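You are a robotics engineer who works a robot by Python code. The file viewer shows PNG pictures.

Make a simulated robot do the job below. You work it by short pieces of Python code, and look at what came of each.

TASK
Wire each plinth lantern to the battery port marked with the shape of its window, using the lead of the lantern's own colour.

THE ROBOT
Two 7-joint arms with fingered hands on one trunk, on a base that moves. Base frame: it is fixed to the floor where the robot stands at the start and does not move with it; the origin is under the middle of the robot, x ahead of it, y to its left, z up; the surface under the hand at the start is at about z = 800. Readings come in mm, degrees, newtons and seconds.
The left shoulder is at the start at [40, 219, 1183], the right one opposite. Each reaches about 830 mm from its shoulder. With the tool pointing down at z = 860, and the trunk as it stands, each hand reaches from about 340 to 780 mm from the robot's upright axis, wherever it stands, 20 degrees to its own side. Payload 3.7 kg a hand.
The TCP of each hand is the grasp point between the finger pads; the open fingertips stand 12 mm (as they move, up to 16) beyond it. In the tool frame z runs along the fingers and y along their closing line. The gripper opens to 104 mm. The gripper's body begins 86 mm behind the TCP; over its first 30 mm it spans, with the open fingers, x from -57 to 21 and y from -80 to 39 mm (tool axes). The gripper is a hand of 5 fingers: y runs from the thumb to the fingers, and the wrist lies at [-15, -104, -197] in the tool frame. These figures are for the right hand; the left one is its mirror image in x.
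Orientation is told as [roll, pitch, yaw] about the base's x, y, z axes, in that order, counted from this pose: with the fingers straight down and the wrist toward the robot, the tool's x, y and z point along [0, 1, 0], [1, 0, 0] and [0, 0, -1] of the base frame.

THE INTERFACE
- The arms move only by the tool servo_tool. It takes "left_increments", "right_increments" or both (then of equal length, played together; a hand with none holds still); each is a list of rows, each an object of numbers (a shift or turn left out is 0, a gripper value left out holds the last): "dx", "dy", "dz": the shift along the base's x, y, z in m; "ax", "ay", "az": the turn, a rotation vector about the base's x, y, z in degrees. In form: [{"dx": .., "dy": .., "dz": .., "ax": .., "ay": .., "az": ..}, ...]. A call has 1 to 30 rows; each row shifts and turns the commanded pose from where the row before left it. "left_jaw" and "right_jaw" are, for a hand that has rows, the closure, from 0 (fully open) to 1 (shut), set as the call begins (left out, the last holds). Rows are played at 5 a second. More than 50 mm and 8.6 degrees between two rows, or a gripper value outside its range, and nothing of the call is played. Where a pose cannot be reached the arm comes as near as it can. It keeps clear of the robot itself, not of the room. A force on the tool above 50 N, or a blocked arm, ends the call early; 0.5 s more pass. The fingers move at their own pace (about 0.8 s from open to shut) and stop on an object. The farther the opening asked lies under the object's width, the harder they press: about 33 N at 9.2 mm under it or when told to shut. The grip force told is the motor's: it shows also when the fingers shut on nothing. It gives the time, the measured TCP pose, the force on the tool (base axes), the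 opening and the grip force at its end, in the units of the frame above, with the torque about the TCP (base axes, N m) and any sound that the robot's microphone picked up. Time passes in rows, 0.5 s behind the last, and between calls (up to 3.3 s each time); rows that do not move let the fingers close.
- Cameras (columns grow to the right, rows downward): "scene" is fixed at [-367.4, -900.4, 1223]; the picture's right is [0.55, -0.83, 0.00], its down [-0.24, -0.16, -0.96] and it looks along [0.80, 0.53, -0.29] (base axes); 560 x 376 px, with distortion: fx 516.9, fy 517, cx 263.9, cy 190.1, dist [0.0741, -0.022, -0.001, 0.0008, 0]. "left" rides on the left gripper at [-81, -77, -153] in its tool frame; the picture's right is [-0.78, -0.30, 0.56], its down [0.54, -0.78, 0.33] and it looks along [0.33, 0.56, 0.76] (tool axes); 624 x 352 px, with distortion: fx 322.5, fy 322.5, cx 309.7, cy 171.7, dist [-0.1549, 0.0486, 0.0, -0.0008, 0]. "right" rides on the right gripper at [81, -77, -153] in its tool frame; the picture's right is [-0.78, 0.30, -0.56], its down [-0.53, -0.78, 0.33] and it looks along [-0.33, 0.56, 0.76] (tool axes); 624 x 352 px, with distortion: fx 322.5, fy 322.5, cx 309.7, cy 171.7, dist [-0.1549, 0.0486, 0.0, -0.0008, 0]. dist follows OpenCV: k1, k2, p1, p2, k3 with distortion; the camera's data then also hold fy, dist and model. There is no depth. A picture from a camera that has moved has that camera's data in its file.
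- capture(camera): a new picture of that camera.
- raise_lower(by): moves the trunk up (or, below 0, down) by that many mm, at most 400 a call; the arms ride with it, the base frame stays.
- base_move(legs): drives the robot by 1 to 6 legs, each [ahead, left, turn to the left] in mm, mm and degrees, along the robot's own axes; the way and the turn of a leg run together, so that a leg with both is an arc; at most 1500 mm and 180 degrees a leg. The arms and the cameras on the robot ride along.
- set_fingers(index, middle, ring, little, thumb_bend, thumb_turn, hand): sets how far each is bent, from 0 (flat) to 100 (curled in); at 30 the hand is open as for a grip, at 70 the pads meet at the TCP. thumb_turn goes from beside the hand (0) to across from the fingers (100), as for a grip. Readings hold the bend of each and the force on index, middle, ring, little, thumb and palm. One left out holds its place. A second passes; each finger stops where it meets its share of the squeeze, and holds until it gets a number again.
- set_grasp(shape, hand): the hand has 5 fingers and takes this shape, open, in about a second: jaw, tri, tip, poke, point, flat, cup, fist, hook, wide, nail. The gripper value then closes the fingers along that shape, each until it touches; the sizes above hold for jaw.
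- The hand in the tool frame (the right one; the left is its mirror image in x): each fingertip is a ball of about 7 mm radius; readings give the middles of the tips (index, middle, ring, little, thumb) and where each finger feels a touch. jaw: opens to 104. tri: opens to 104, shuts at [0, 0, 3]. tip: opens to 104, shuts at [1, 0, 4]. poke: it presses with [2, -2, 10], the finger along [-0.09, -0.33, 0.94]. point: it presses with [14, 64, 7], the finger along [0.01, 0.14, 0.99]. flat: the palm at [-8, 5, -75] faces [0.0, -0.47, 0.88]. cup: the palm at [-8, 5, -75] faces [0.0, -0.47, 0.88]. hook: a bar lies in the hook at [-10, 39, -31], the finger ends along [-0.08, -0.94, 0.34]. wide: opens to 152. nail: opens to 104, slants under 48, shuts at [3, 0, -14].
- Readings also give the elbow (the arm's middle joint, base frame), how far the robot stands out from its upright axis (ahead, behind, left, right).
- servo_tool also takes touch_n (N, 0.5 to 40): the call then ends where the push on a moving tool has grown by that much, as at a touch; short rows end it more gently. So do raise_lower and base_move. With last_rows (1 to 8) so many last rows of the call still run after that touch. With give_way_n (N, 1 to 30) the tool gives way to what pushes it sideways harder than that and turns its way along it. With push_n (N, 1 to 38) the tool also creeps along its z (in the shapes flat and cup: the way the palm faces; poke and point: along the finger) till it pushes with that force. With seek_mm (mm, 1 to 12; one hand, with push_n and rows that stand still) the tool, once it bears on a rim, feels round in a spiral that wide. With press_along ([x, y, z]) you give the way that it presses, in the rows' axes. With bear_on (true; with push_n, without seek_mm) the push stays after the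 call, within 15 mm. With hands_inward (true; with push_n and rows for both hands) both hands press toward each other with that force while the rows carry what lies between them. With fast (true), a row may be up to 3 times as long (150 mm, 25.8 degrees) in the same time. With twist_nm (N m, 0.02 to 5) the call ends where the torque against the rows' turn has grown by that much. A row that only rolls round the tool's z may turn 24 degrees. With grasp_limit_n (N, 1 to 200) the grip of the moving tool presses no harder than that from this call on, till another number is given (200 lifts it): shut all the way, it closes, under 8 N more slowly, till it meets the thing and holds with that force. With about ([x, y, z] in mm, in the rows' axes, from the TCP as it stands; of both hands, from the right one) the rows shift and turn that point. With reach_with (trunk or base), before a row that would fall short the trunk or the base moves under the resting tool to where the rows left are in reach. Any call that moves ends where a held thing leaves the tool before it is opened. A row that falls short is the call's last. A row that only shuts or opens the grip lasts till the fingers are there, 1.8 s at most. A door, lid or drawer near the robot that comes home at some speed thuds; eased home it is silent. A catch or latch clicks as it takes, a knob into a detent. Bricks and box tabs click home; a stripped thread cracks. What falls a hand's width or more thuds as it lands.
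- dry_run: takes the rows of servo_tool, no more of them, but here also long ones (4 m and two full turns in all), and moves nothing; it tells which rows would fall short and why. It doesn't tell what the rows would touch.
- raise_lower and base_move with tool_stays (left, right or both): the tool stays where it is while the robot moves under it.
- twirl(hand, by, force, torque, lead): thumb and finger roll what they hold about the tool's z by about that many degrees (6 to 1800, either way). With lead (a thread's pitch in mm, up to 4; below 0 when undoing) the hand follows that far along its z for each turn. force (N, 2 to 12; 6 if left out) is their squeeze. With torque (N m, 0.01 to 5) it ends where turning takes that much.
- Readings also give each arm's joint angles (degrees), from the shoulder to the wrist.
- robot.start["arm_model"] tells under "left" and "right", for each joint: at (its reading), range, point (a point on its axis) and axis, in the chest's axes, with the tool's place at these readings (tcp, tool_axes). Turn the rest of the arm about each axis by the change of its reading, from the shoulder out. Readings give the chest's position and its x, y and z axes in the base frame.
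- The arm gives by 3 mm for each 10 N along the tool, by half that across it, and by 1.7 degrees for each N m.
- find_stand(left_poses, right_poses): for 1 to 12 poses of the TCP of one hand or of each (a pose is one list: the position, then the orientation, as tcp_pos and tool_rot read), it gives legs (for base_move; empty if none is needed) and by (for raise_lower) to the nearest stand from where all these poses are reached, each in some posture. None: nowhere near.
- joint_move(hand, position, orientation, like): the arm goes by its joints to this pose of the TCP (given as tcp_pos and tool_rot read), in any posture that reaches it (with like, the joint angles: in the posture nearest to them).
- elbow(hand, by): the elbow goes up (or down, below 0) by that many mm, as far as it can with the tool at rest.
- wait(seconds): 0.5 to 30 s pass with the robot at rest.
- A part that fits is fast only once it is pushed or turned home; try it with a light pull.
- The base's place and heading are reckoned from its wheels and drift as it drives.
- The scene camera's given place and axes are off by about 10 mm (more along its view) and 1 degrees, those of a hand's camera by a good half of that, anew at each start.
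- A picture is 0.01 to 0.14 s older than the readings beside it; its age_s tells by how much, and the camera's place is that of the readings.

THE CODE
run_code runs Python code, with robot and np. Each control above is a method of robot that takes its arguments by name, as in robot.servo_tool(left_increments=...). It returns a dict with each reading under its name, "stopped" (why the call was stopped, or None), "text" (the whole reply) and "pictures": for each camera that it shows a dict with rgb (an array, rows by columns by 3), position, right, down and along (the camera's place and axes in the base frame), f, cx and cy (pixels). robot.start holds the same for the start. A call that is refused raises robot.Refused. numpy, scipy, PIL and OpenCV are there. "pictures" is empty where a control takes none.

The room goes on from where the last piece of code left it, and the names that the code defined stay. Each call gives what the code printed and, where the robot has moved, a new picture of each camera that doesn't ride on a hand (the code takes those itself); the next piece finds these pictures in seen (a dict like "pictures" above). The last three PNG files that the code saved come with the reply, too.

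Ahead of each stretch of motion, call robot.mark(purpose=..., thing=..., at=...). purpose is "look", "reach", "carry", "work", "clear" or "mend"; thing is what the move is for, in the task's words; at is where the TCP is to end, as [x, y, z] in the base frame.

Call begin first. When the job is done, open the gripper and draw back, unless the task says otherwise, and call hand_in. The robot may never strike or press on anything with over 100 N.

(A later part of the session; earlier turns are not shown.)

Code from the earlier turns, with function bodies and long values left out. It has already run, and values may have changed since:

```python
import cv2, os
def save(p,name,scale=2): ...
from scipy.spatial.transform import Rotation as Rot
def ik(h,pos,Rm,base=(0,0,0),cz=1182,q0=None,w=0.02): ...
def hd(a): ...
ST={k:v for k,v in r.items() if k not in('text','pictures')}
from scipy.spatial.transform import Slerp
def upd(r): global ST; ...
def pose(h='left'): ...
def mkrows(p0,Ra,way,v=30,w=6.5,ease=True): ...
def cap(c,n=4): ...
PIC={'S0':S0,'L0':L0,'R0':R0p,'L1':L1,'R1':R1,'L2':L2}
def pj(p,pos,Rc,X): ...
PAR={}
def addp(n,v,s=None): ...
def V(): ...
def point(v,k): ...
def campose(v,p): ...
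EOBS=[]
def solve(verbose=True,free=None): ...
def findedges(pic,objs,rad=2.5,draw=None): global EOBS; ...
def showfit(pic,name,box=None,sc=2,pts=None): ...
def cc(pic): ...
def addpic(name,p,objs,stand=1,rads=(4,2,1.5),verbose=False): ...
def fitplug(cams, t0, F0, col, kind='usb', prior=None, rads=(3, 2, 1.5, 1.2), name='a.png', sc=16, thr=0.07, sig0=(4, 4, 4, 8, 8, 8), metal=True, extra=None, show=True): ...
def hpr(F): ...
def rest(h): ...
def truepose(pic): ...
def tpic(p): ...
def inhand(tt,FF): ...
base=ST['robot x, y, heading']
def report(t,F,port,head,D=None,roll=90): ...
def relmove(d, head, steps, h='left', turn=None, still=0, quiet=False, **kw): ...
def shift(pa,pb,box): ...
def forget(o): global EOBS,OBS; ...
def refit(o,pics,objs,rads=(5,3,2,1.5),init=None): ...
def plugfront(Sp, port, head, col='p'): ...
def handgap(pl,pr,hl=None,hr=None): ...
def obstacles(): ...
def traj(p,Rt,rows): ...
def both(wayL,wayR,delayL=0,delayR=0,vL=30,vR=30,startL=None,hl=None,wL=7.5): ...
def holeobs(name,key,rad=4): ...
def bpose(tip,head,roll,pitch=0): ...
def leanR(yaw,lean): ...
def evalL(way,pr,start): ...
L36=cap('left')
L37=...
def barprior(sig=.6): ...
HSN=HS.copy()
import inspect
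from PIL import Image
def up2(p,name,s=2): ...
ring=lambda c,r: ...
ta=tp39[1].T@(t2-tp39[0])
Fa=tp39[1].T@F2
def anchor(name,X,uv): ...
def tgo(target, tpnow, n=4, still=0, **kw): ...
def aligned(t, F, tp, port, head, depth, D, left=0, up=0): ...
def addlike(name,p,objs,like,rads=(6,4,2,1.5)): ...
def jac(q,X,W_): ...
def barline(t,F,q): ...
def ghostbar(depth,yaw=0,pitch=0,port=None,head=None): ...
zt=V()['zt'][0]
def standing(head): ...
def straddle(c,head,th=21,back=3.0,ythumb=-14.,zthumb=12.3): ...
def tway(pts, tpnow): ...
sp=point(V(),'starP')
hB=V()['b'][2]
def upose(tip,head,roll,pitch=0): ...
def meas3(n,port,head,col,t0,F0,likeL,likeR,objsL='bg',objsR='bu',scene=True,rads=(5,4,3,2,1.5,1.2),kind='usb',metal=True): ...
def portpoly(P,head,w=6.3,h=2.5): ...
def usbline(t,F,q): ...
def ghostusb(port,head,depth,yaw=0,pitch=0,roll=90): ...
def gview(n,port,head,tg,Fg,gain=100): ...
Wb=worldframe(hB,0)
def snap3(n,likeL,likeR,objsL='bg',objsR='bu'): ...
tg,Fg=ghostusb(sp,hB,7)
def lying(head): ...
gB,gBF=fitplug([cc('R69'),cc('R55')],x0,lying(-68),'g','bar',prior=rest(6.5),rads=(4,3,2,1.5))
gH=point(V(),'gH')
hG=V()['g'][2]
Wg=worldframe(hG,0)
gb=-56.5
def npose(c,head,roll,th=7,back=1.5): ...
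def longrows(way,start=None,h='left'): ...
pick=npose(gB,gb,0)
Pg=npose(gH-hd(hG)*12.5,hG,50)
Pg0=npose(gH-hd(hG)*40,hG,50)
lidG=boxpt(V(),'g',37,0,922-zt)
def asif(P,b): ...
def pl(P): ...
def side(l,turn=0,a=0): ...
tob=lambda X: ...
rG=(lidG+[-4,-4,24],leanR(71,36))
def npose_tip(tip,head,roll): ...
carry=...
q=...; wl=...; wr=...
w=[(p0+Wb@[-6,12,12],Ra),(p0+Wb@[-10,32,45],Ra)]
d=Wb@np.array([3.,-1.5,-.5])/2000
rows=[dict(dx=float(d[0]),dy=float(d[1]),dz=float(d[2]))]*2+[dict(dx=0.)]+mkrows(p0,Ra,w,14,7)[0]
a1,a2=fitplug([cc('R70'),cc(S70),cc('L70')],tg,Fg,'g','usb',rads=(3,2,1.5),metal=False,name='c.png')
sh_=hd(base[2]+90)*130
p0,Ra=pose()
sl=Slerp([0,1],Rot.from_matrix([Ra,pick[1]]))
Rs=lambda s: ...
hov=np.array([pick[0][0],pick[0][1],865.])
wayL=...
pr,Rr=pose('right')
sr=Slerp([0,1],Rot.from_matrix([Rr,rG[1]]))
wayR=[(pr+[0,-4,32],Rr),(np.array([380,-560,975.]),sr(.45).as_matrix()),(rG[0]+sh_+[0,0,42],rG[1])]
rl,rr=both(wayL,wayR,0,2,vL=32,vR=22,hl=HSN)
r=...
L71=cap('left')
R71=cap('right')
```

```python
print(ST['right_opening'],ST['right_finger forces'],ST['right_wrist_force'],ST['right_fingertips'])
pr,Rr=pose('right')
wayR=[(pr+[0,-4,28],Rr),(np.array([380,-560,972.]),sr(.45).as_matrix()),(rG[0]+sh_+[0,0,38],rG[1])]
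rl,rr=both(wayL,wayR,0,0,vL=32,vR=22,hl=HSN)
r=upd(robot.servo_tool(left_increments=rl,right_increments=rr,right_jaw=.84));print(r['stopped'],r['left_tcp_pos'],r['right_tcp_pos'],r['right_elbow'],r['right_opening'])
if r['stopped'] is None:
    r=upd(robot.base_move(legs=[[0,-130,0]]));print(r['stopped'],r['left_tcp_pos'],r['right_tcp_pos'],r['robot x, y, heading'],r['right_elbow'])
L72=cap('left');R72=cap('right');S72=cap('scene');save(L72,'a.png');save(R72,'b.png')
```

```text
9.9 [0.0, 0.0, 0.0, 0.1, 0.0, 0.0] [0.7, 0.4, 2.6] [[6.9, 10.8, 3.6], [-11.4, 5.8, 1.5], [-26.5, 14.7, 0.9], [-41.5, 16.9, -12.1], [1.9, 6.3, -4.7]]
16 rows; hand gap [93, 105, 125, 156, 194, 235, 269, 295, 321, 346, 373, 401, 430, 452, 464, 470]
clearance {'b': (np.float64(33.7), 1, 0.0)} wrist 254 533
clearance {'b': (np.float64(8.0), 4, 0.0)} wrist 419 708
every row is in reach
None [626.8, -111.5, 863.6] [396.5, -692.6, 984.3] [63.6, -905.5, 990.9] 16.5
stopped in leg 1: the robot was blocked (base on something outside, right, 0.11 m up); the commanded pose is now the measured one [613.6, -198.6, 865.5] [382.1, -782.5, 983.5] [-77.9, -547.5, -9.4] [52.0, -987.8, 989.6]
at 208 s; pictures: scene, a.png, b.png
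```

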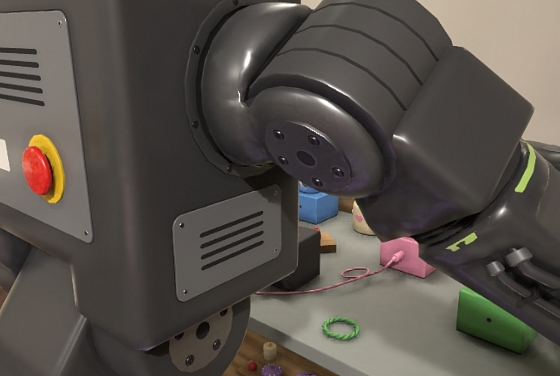

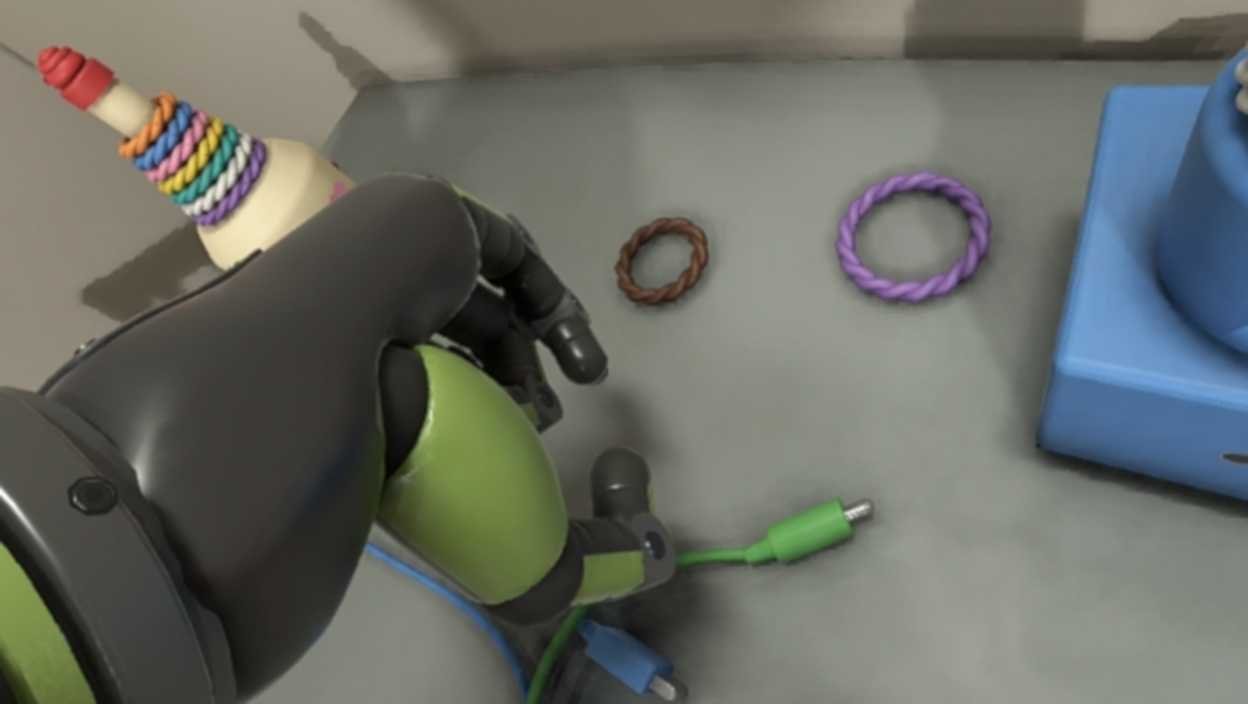

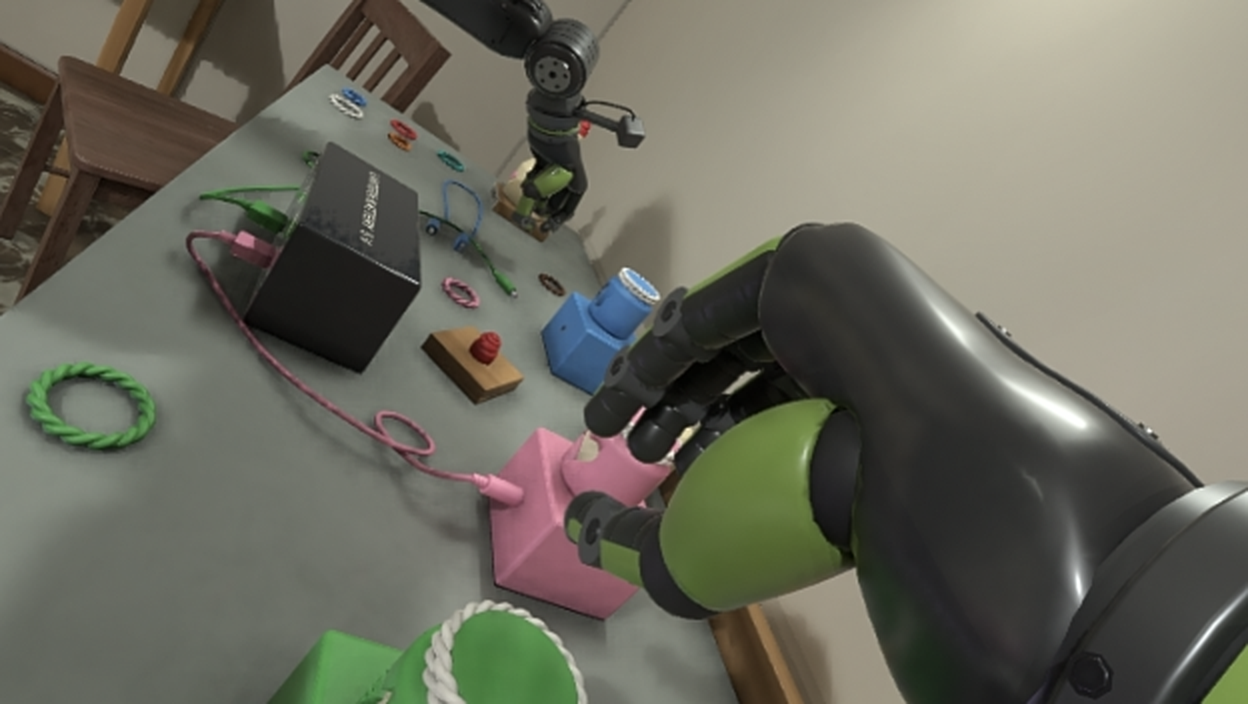

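```python
base=list(ST['robot x, y, heading']);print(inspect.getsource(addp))
addp('drift2',[0,0,0],[8,8,1.])
STAND=2
def addlike(name,p,objs,like,rads=(6,4,2,1.5)):
    addp('n_'+name,[0]*6,[.7,.7,.7,.15,.15,.15])
    if like: PAR['n_'+name][0]=PAR['n_'+like][0].copy()
    addpic(name,p,objs,stand=STAND,rads=rads)
for nm,p in(('L72',L72),('R72',R72)):
    PIC[nm]=p;p['name']=nm;p['stand']=2;addp('n_'+nm,[0]*6,[.7,.7,.7,.15,.15,.15])
for rd in(14,9,6,4,2,1.5):
    findedges('L72','u',rd);findedges('R72','bupg',min(rd,7));solve(False,free=['drift2','n_L72','n_R72'])
    print(rd,PAR['drift2'][0],PAR['n_L72'][0],PAR['n_R72'][0])
showfit('L72','a.png');showfit('R72','b.png')
print(truepose('L72')[0]-pose()[0],truepose('R72')[0]-pose('right')[0])
```

```text
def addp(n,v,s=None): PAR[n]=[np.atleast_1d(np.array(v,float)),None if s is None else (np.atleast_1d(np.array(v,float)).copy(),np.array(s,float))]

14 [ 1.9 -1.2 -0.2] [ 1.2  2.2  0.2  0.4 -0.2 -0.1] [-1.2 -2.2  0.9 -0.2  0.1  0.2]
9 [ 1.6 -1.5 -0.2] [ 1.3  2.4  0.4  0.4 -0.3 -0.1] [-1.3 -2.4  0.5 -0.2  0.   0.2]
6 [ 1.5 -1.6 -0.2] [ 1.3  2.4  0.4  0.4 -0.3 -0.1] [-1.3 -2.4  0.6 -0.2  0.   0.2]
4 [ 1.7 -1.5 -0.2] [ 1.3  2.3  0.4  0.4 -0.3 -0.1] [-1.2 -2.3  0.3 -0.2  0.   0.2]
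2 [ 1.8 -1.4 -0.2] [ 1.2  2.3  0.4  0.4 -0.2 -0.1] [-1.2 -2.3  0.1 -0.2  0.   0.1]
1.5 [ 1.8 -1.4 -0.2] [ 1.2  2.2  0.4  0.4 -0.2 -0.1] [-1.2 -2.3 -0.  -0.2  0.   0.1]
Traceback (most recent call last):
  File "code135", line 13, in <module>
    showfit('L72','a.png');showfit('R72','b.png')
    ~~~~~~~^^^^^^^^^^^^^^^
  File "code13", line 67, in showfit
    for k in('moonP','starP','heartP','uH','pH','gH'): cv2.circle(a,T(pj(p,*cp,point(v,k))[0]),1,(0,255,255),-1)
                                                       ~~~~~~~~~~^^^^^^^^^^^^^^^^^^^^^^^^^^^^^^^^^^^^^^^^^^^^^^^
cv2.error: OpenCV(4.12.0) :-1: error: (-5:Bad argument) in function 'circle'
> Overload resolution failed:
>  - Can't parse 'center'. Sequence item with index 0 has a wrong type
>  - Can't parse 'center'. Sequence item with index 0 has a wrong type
at 208 s; pictures: none, as the robot has not moved
```

```python
print('scene shifts: green ring',shift(S70,S72,(318,312,365,343)),'plinth',shift(S70,S72,(462,312,500,335)),'pink plug',shift(S70,S72,(385,250,410,268)))
def showfit(pic,name,sc=2):
    p=PIC[pic];v=V();cp=campose(v,p);im=Image.fromarray(p['rgb']);a=np.array(im.resize((im.width*sc,im.height*sc),Image.LANCZOS))
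    T=lambda u:tuple(int(np.clip(round((x+.5)*sc-.5),-9999,9999)) for x in u)
    for e in EOBS:
        if e[0]==pic:
            for u in e[2]: cv2.circle(a,T(u),1,(255,255,0),-1)
            for u in pj(p,*cp,e[1](v)): cv2.circle(a,T(u),1,(255,0,0),-1)
    for k in('moonP','starP','heartP','uH','pH','gH'): cv2.circle(a,T(pj(p,*cp,point(v,k))[0]),1,(0,255,255),-1)
    Image.fromarray(a).save(name)
showfit('L72','b.png');showfit('R72','c.png')
print(truepose('L72')[0]-pose()[0],truepose('R72')[0]-pose('right')[0])
gB,gBF=fitplug([cc('L72')],gB,gBF,'g','bar',prior=rest(6.5),rads=(6,4,3,2,1.5));gb=np.degrees(np.arctan2(gBF[1,0],gBF[0,0]));print(gB,gb)
pick=npose(gB,gb,0)
carry=[(pick[0]+[0,0,50],pick[1]),npose([540,-255,920],-66,12),npose([400,-265,950],-78,35),npose([290,-330,960],-82,50),npose([262,-450,965],-80,55),npose([275,-600,990],-62,55),npose([300,-760,1010],-35,52),npose([298,-800,910],-16,50),Pg0,Pg,npose(gH+hd(hG)*0,hG,50)]
wl=[pick]+carry;wr=[(rG[0]+[0,0,40],rG[1])]+[rG]*11
print(robot.dry_run(left_increments=longrows(wl),right_increments=longrows(wr,h='right'))['text'][:900])
q=ST['left_joint angles']
for p_ in carry:
    q,e,_=ik('left',*p_,base,1185,q0=q);print('  ',q.round(),round(e),handgap(p_,rG,HSN))
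```

```text
Traceback (most recent call last):
  File "code136", line 1, in <module>
    print('scene shifts: green ring',shift(S70,S72,(318,312,365,343)),'plinth',shift(S70,S72,(462,312,500,335)),'pink plug',shift(S70,S72,(385,250,410,268)))
                                                                                                                            ~~~~~^^^^^^^^^^^^^^^^^^^^^^^^^^^
  File "code45", line 4, in shift
    M=np.eye(2,3,dtype=np.float32);cc_,M=cv2.findTransformECC(A,B,M,cv2.MOTION_TRANSLATION,(3,100,1e-6),None,1);return np.round(M[:,2].astype(float),2).tolist(),round(cc_,3)
                                         ~~~~~~~~~~~~~~~~~~~~^^^^^^^^^^^^^^^^^^^^^^^^^^^^^^^^^^^^^^^^^^^^^^^^^^
cv2.error: OpenCV(4.12.0) /io/opencv/modules/video/src/ecc.cpp:589: error: (-7:Iterations do not converge) The algorithm stopped before its convergence. The correlation is going to be minimized. Images may be uncorrelated or non-overlapped in function 'findTransformECC'
at 208 s; pictures: none, as the robot has not moved
```

```python
print('scene shifts: green ring',shift(S70,S72,(318,312,365,343)),'plinth',shift(S70,S72,(462,312,500,335)))
def showfit(pic,name,sc=2):
    p=PIC[pic];v=V();cp=campose(v,p);im=Image.fromarray(p['rgb']);a=np.array(im.resize((im.width*sc,im.height*sc),Image.LANCZOS))
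    T=lambda u:tuple(int(np.clip(round((x+.5)*sc-.5),-9999,9999)) for x in u)
    for e in EOBS:
        if e[0]==pic:
            for u in e[2]: cv2.circle(a,T(u),1,(255,255,0),-1)
            for u in pj(p,*cp,e[1](v)): cv2.circle(a,T(u),1,(255,0,0),-1)
    for k in('moonP','starP','heartP','uH','pH','gH'): cv2.circle(a,T(pj(p,*cp,point(v,k))[0]),1,(0,255,255),-1)
    Image.fromarray(a).save(name)
showfit('L72','b.png');showfit('R72','c.png')
print(truepose('L72')[0]-pose()[0],truepose('R72')[0]-pose('right')[0])
gB,gBF=fitplug([cc('L72')],gB,gBF,'g','bar',prior=rest(6.5),rads=(6,4,3,2,1.5));gb=np.degrees(np.arctan2(gBF[1,0],gBF[0,0]));print(gB,gb)
pick=npose(gB,gb,0)
carry=[(pick[0]+[0,0,50],pick[1]),npose([540,-255,920],-66,12),npose([400,-265,950],-78,35),npose([290,-330,960],-82,50),npose([262,-450,965],-80,55),npose([275,-600,990],-62,55),npose([300,-760,1010],-35,52),npose([298,-800,910],-16,50),Pg0,Pg,npose(gH+hd(hG)*0,hG,50)]
wl=[pick]+carry;wr=[(rG[0]+[0,0,40],rG[1])]+[rG]*11
print(robot.dry_run(left_increments=longrows(wl),right_increments=longrows(wr,h='right'))['text'][:900])
q=ST['left_joint angles']
for p_ in carry:
    q,e,_=ik('left',*p_,base,1185,q0=q);print('  ',q.round(),round(e),handgap(p_,rG,HSN))
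```

```text
scene shifts: green ring ([0.27, -0.34], 0.628) plinth ([0.29, -0.62], 0.741)
[ 2.9 -1.8 -2.3] [-2.2 -3.9 -1.3]
fit [-0.3  1.8 -0.3 -0.   0.5 -0.1] sd [0.13 0.12 0.39 1.13 0.52 0.44] n 47 cost 15.3
[ 607.7 -244.1  802.8] -56.638554819654374
every row is in reach
left fingertips at the last pose, as now bent (base frame): [[341.0, -797.0, 813.0], [329.0, -787.0, 852.0], [313.0, -781.0, 859.0], [302.0, -777.0, 863.0], [338.0, -822.0, 843.0]]
right fingertips at the last pose, as now bent (base frame): [[372.0, -805.0, 952.0], [388.0, -810.0, 952.0], [403.0, -817.0, 956.0], [415.0, -827.0, 967.0], [370.0, -831.0, 935.0]]
   [ 49.  42. -47.  68.  25. -67.  69.] 0 (472, 23, 1)
   [ 50.  52. -42.  85.  46. -82.  58.] 0 (471, 23, 2)
   [ 46.  64. -38. 100.  74. -98.  53.] 0 (466, 23, 2)
   [  44.   65.  -39.  116.   88. -106.   68.] 0 (402, 23, 2)
   [  51.   45.  -47.  118.   88. -111.   92.] 0 (293, 23, 2)
   [  59.   21.  -53.  109.   81. -111.  122.] 0 (196, 23, 2)
   [  67.   -4.  -59.   88.   67. -107.  151.] 0 (70, 0, 2)
   [ 58.  -9. -68.  81.  52. -97. 167.] 0 (44, 23, 2)
   [ 52. -10. -72.  73.  46. -87. 169.] 0 (13, 23, 1)
   [ 54. -11. -71.  66.  47. -85. 164.] 0 (17, 23, 1)
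   [ 55. -12. -70.  63.  48. -84. 162.] 0 (18, 24, 1)
at 208 s; pictures: scene, b.png, c.png, a.png
```

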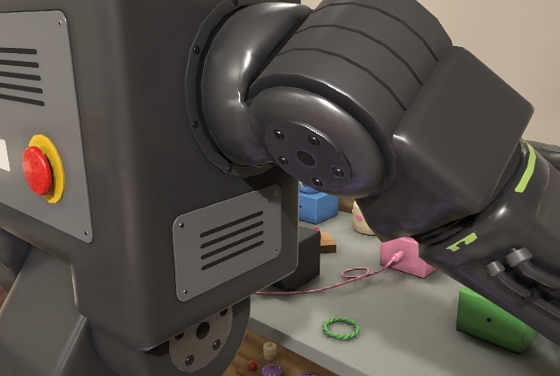

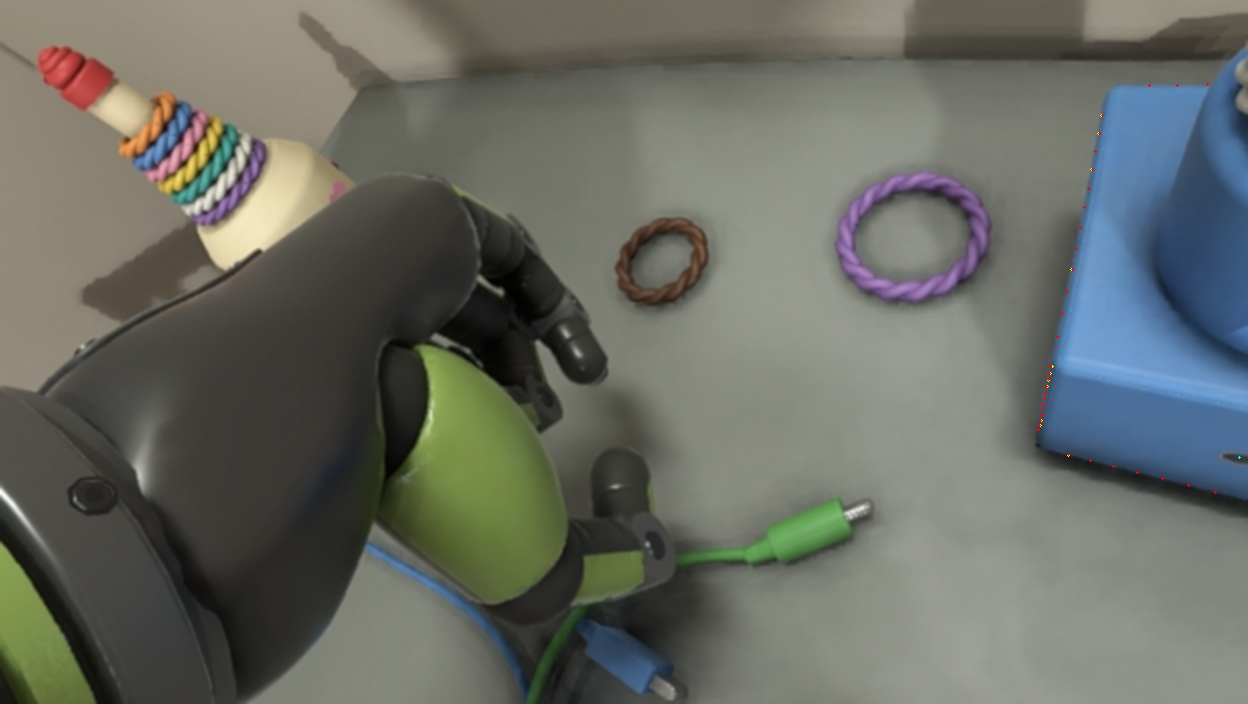

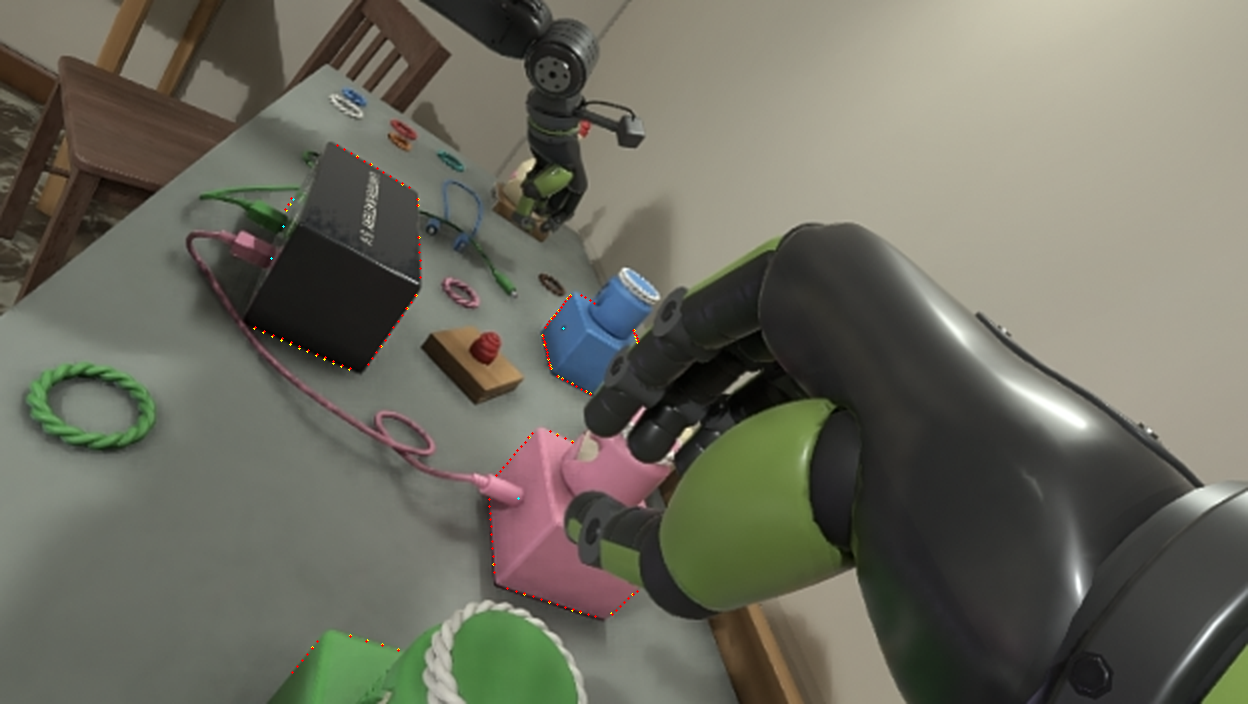

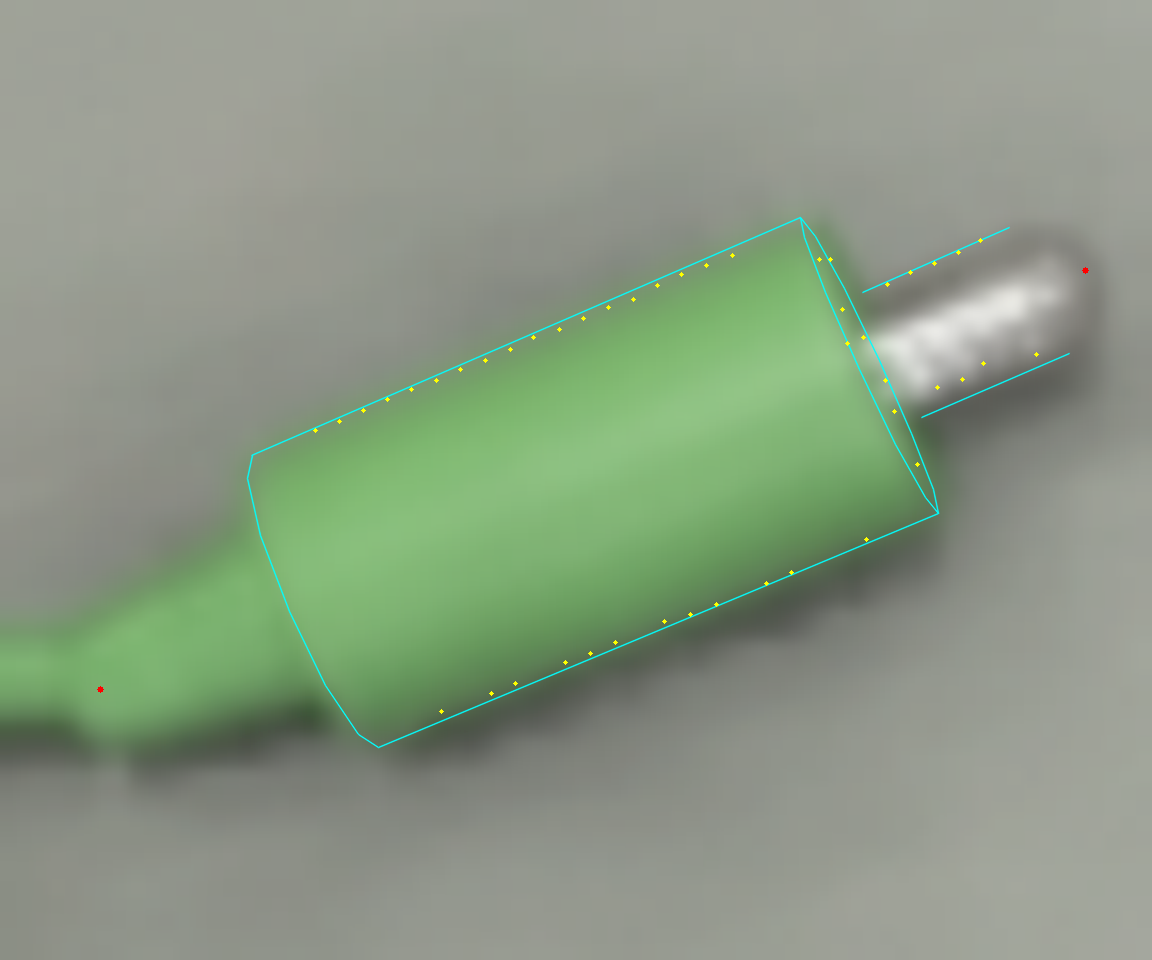

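```python
tp=truepose('L72');print(pick[0])
wayL=tway([(pick[0]+[0,8,42],pick[1]),(pick[0]+[0,0,20],pick[1])],tp)
rGh=(lidG+[3,-2,31],leanR(71,36));wayR=[(rGh[0]+[0,8,18],rGh[1]),rGh]
rl,rr=both(wayL,wayR,0,0,vL=16,vR=12,hl=HSN)
r=upd(robot.servo_tool(left_increments=rl,right_increments=rr));print(r['stopped'],r['left_tcp_pos'],r['right_tcp_pos'],r['right_finger forces'])
L73=cap('left');R73=cap('right');addlike('L73',L73,'u','L72');addlike('R73',R73,'bpgu','R72');tp=truepose('L73');print(tp[0]-pick[0],tp[0]-pose()[0])
g1,g1F=fitplug([cc('L73')],gB,gBF,'g','bar',prior=rest(6.5),rads=(6,4,3,2,1.5));print(g1,np.degrees(np.arctan2(g1F[1,0],g1F[0,0])))
print([standing(gb).T@(tp[0]+tp[1]@np.array(ST['left_fingertips'][i])-g1*[1,1,0]-[0,0,zt]) for i in(0,4)]);save(L73,'b.png');showfit('R73','c.png')
tr=truepose('R73');print([Wg.T@(tr[0]+tr[1]@np.array(x)-lidG) for x in ST['right_fingertips']])
```

```text
[ 608.4 -240.2  788.6]
6 rows; hand gap [471, 471, 470, 469, 468, 468]
clearance {'table': (np.float64(19.6), 4, 0.88), 'ujar': (np.float64(54.1), 23, 0.88)} wrist 527 534
clearance {'gjar': (np.float64(9.6), 4, 0.86)} wrist 712 747
every row is in reach
None [605.0, -238.9, 808.9] [381.5, -818.2, 954.3] [0.1, 0.0, 0.0, 0.0, 0.0, 0.0]
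L73 [ 0.78  1.94 -0.52  0.24 -0.15 -0.05] 31
R73 [-0.17 -0.75 -0.07 -0.22  0.06  0.09] 136
[-1.2  1.5 19.1] [ 2.2  0.2 -1.2]
fit [ 0.2 -0.6  0.3  0.   0.1 -0.5] sd [0.14 0.21 0.38 1.13 0.49 0.56] n 42 cost 6.3
[ 607.3 -244.7  803.1] -57.117070098577344
[array([-5.6, 21.1, 26.3]), array([ -4.7, -17.2,  25.5])]
[array([-2.5, 11.8, 36.7]), array([13.3,  8.8, 35.5]), array([29.4,  4.7, 39.8]), array([43.6, -2. , 51.5]), array([ -0.8, -15.4,  19.1])]
at 210 s; pictures: scene, a.png, b.png, c.png
```

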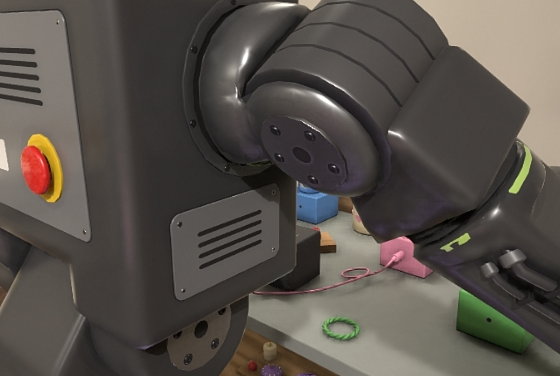

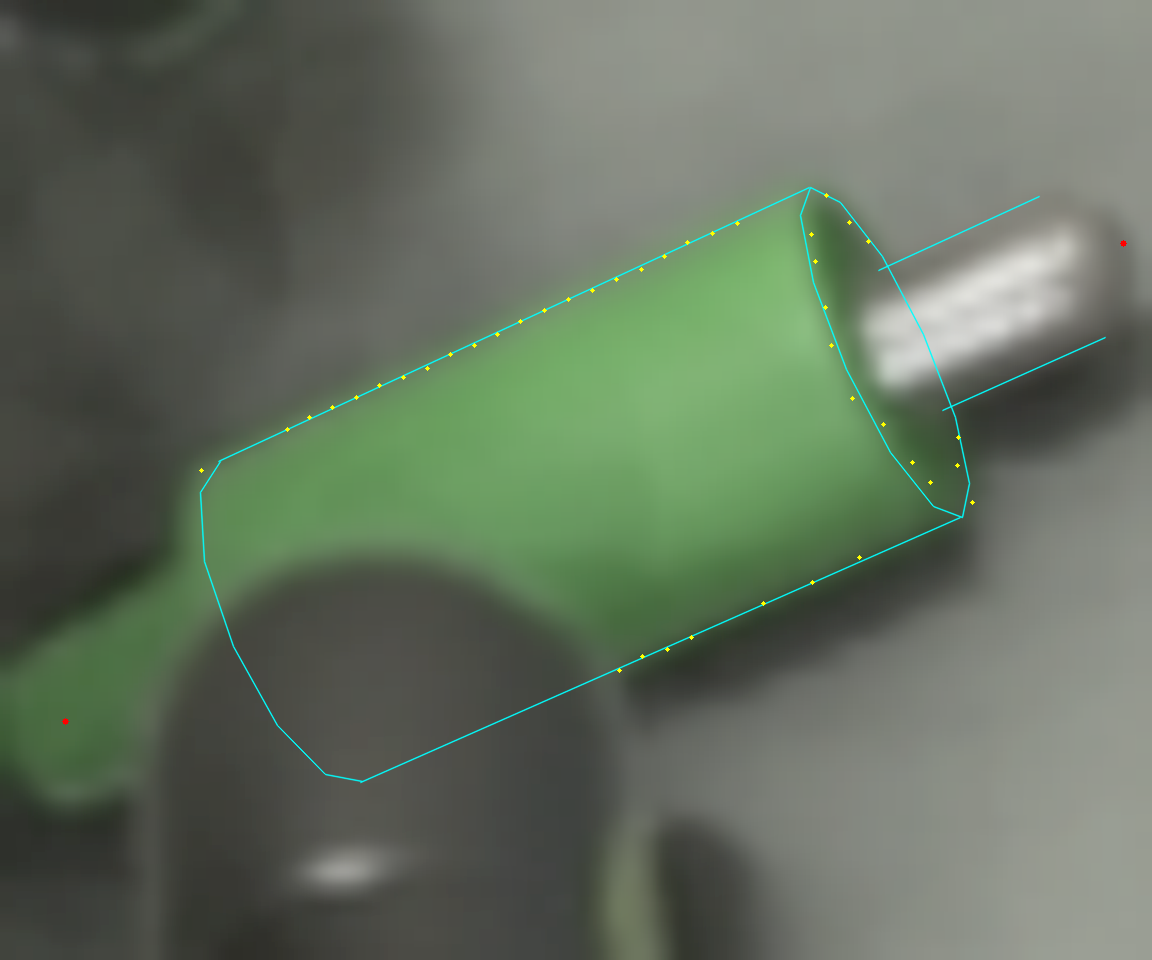

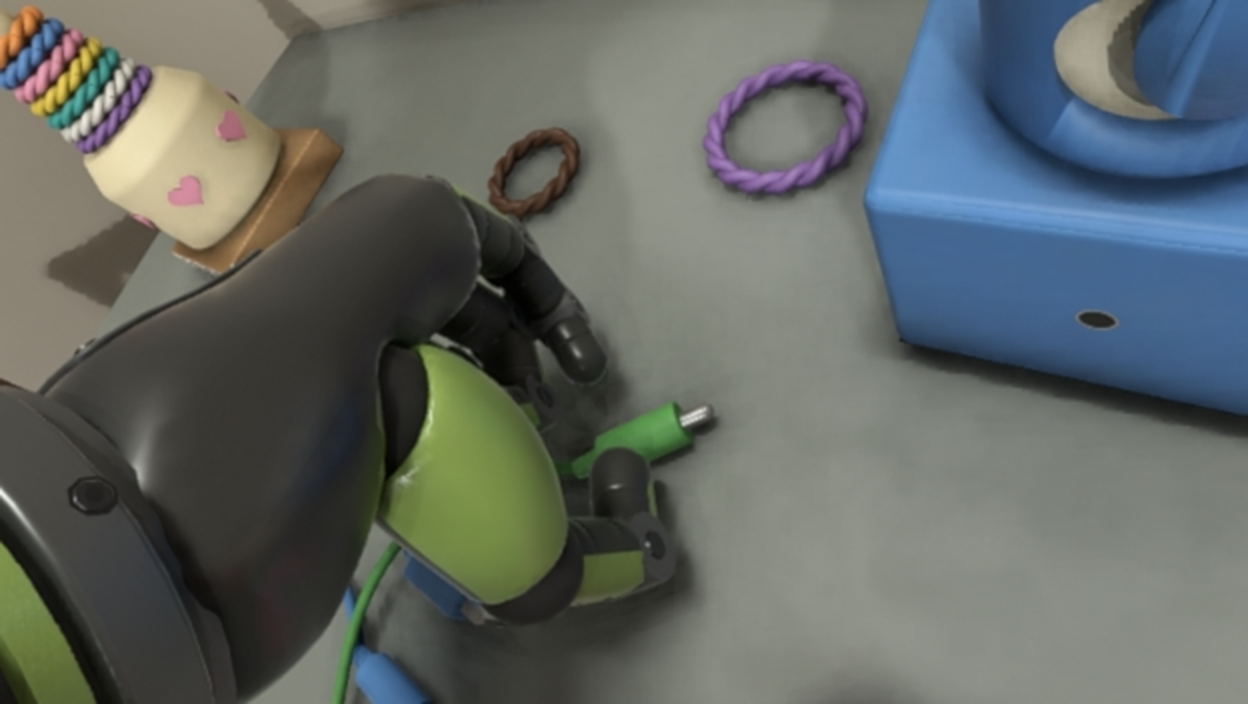

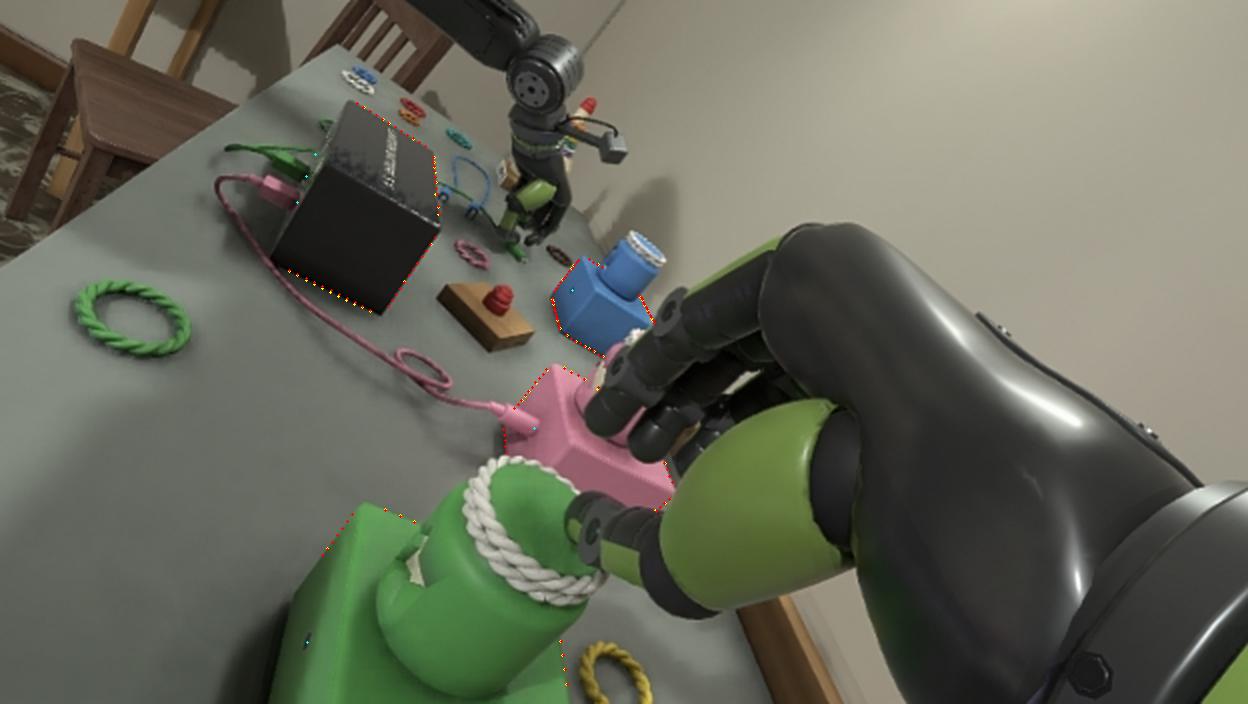

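```python
r=relmove([(3.2,-1.8,-6),(0,0,-14)],gb,[2,6],touch_n=2.5,quiet=True);print(r['stopped'],r['left_tcp_pos'],r['left_finger forces'],r['left_wrist_force'])
L74=cap('left');addlike('L74',L74,'u','L73');tp=truepose('L74')
g1,g1F=fitplug([cc('L74')],g1,g1F,'g','bar',prior=rest(6.5),rads=(6,4,3,2,1.5));print(g1,np.degrees(np.arctan2(g1F[1,0],g1F[0,0])))
print([standing(gb).T@(tp[0]+tp[1]@np.array(ST['left_fingertips'][i])-g1*[1,1,0]-[0,0,zt]) for i in(0,4)]);save(L74,'b.png')
```

```text
stopped in row 8 (left hand): the force on the tool changed by as much as was asked; the commanded pose now lies on the row's line, as far along as the tool got [605.4, -243.7, 794.9] [0.1, 0.0, 0.0, 0.1, 1.7, 0.0] [-0.4, -0.1, 1.8]
L74 [ 0.53  3.84 -0.03  0.35 -0.18  0.18] 28
fit [ 0.1 -0.4  0.1  0.  -0.3 -0.5] sd [0.16 0.26 0.38 1.13 0.49 0.85] n 30 cost 4.8
[ 607.  -244.9  803.2] -57.6567467665043
[array([-2.5, 19.8, 11.1]), array([ -0.4, -17.5,  11.2])]
at 212 s; pictures: scene, a.png, b.png
```

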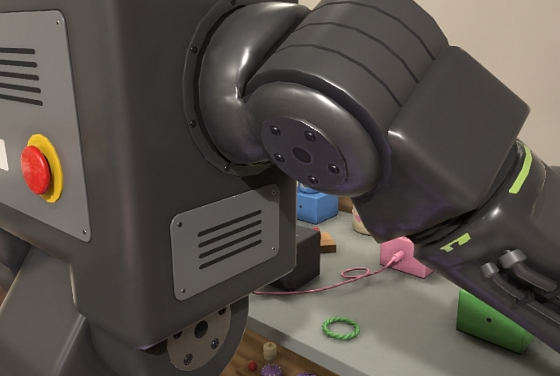

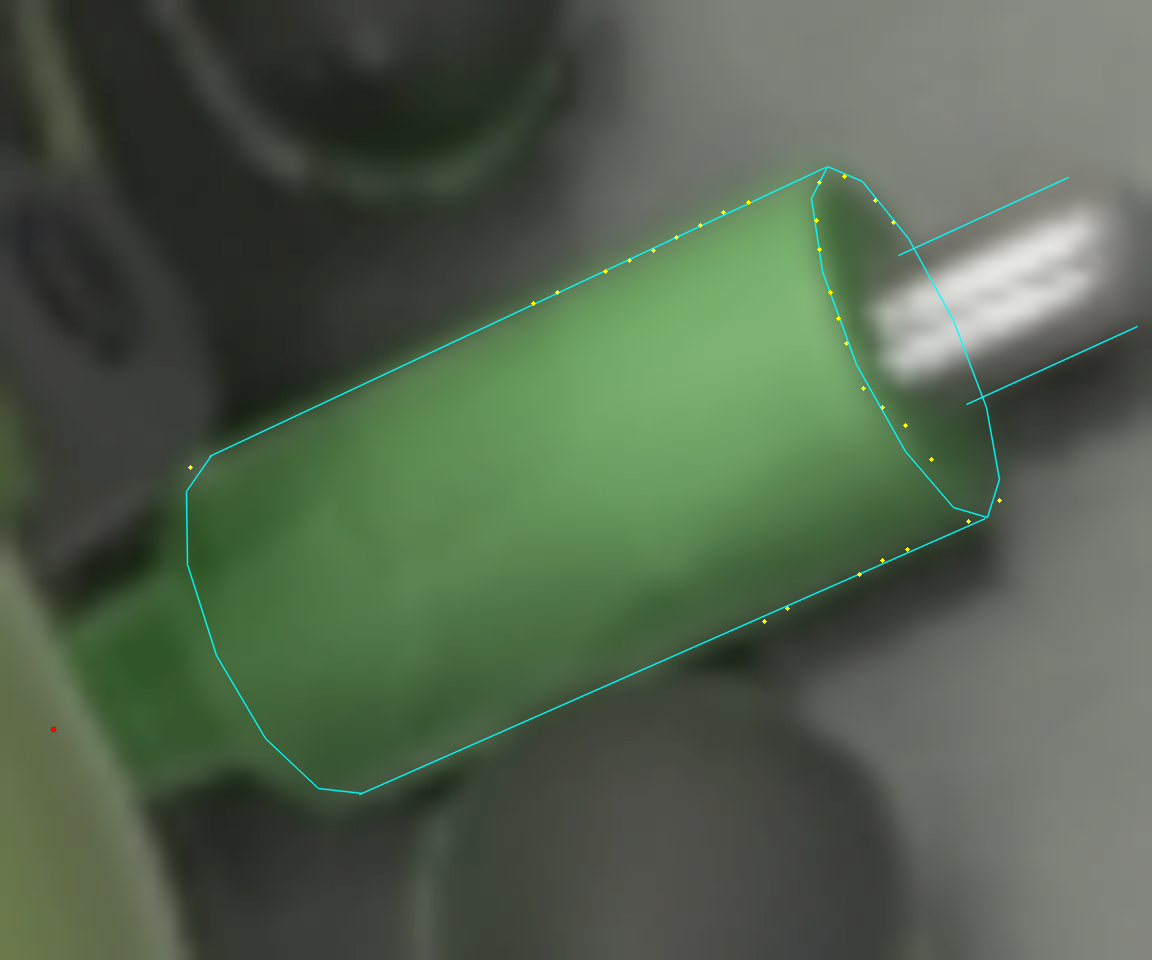

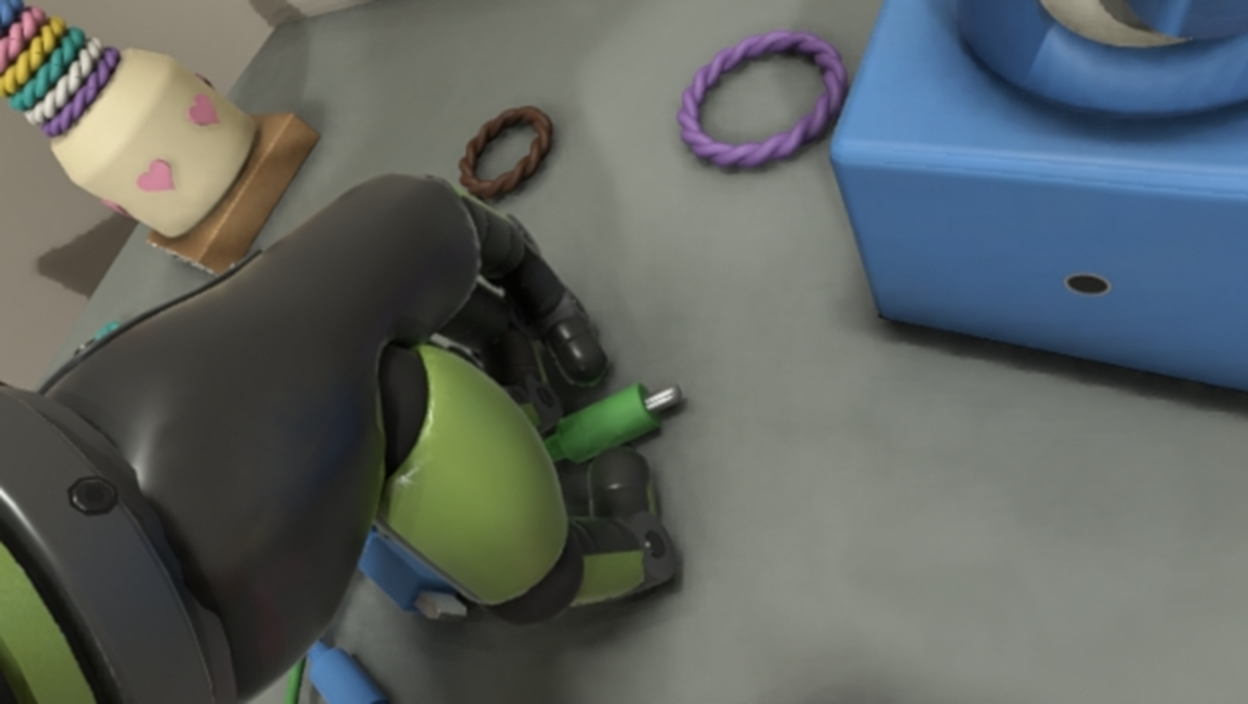

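```python
print(ST.get('left_touch'),ST['left_fingertips'],PIC['L35']['st']['left_tcp_pos'],L36['st']['left_tcp_pos'],L36['st'].get('left_touch'),L37['st']['left_tcp_pos'])
r=upd(robot.servo_tool(left_increments=[dict(dx=0.)]*6,left_jaw=1.0,grasp_limit_n=6,push_n=3));print(r['stopped'],r['left_tcp_pos'],r['left_opening'],r['left_finger forces'],r['left_wrist_force'],r['left_fingertips'],r.get('left_touch'))
L75=cap('left');save(L75,'b.png')
tb,Fb=fitplug([tpic(L75)],ta,Fa,'g','bar',rads=(5,4,3,2,1.5,1.2),prior=barprior(),sig0=(3,1.5,1.5,3,6,6));inhand(tb,Fb)
```

```text
[None, None, None, None, [1.9, -21.9, -8.1]] [[-2.2, 18.3, -14.5], [8.6, -3.8, -47.5], [24.8, -7.0, -56.3], [37.3, -7.9, -62.4], [-2.4, -19.0, -15.8]] [376.1, -595.8, 829.6] [378.9, -596.5, 792.6] [[-1.8, 18.0, -6.8], None, None, None, None] [378.4, -596.4, 792.2]
None [605.9, -243.3, 794.4] 7.4 [6.3, 0.1, 0.1, 0.1, 6.1, 0.0] [-0.3, 0.3, 2.8] [[-4.0, 10.2, -12.9], [8.7, -2.2, -59.8], [25.6, -5.3, -64.8], [37.9, -5.9, -70.0], [-3.3, -13.2, -15.1]] [[-3.8, 5.3, -12.7], None, None, None, [-2.4, -7.1, -13.7]]
fit [0.9 0.1 1.  0.  2.2 1.2] sd [0.21 0.36 0.63 2.97 0.92 0.97] n 23 cost 4.3
centre [ -4.2  -0.8 -12.2] axis [-0.99  -0.006  0.143] n [-0.004  1.     0.013]
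tips in plug frame [array([-0.4, 11. ,  0.8]), array([ -1.3, -12.4,   2.6])]
touch in plug frame [array([-0.6,  6.1,  0.5]), array([-2. , -6.3,  1.2])]
at 215 s; pictures: scene, b.png, a.png
```

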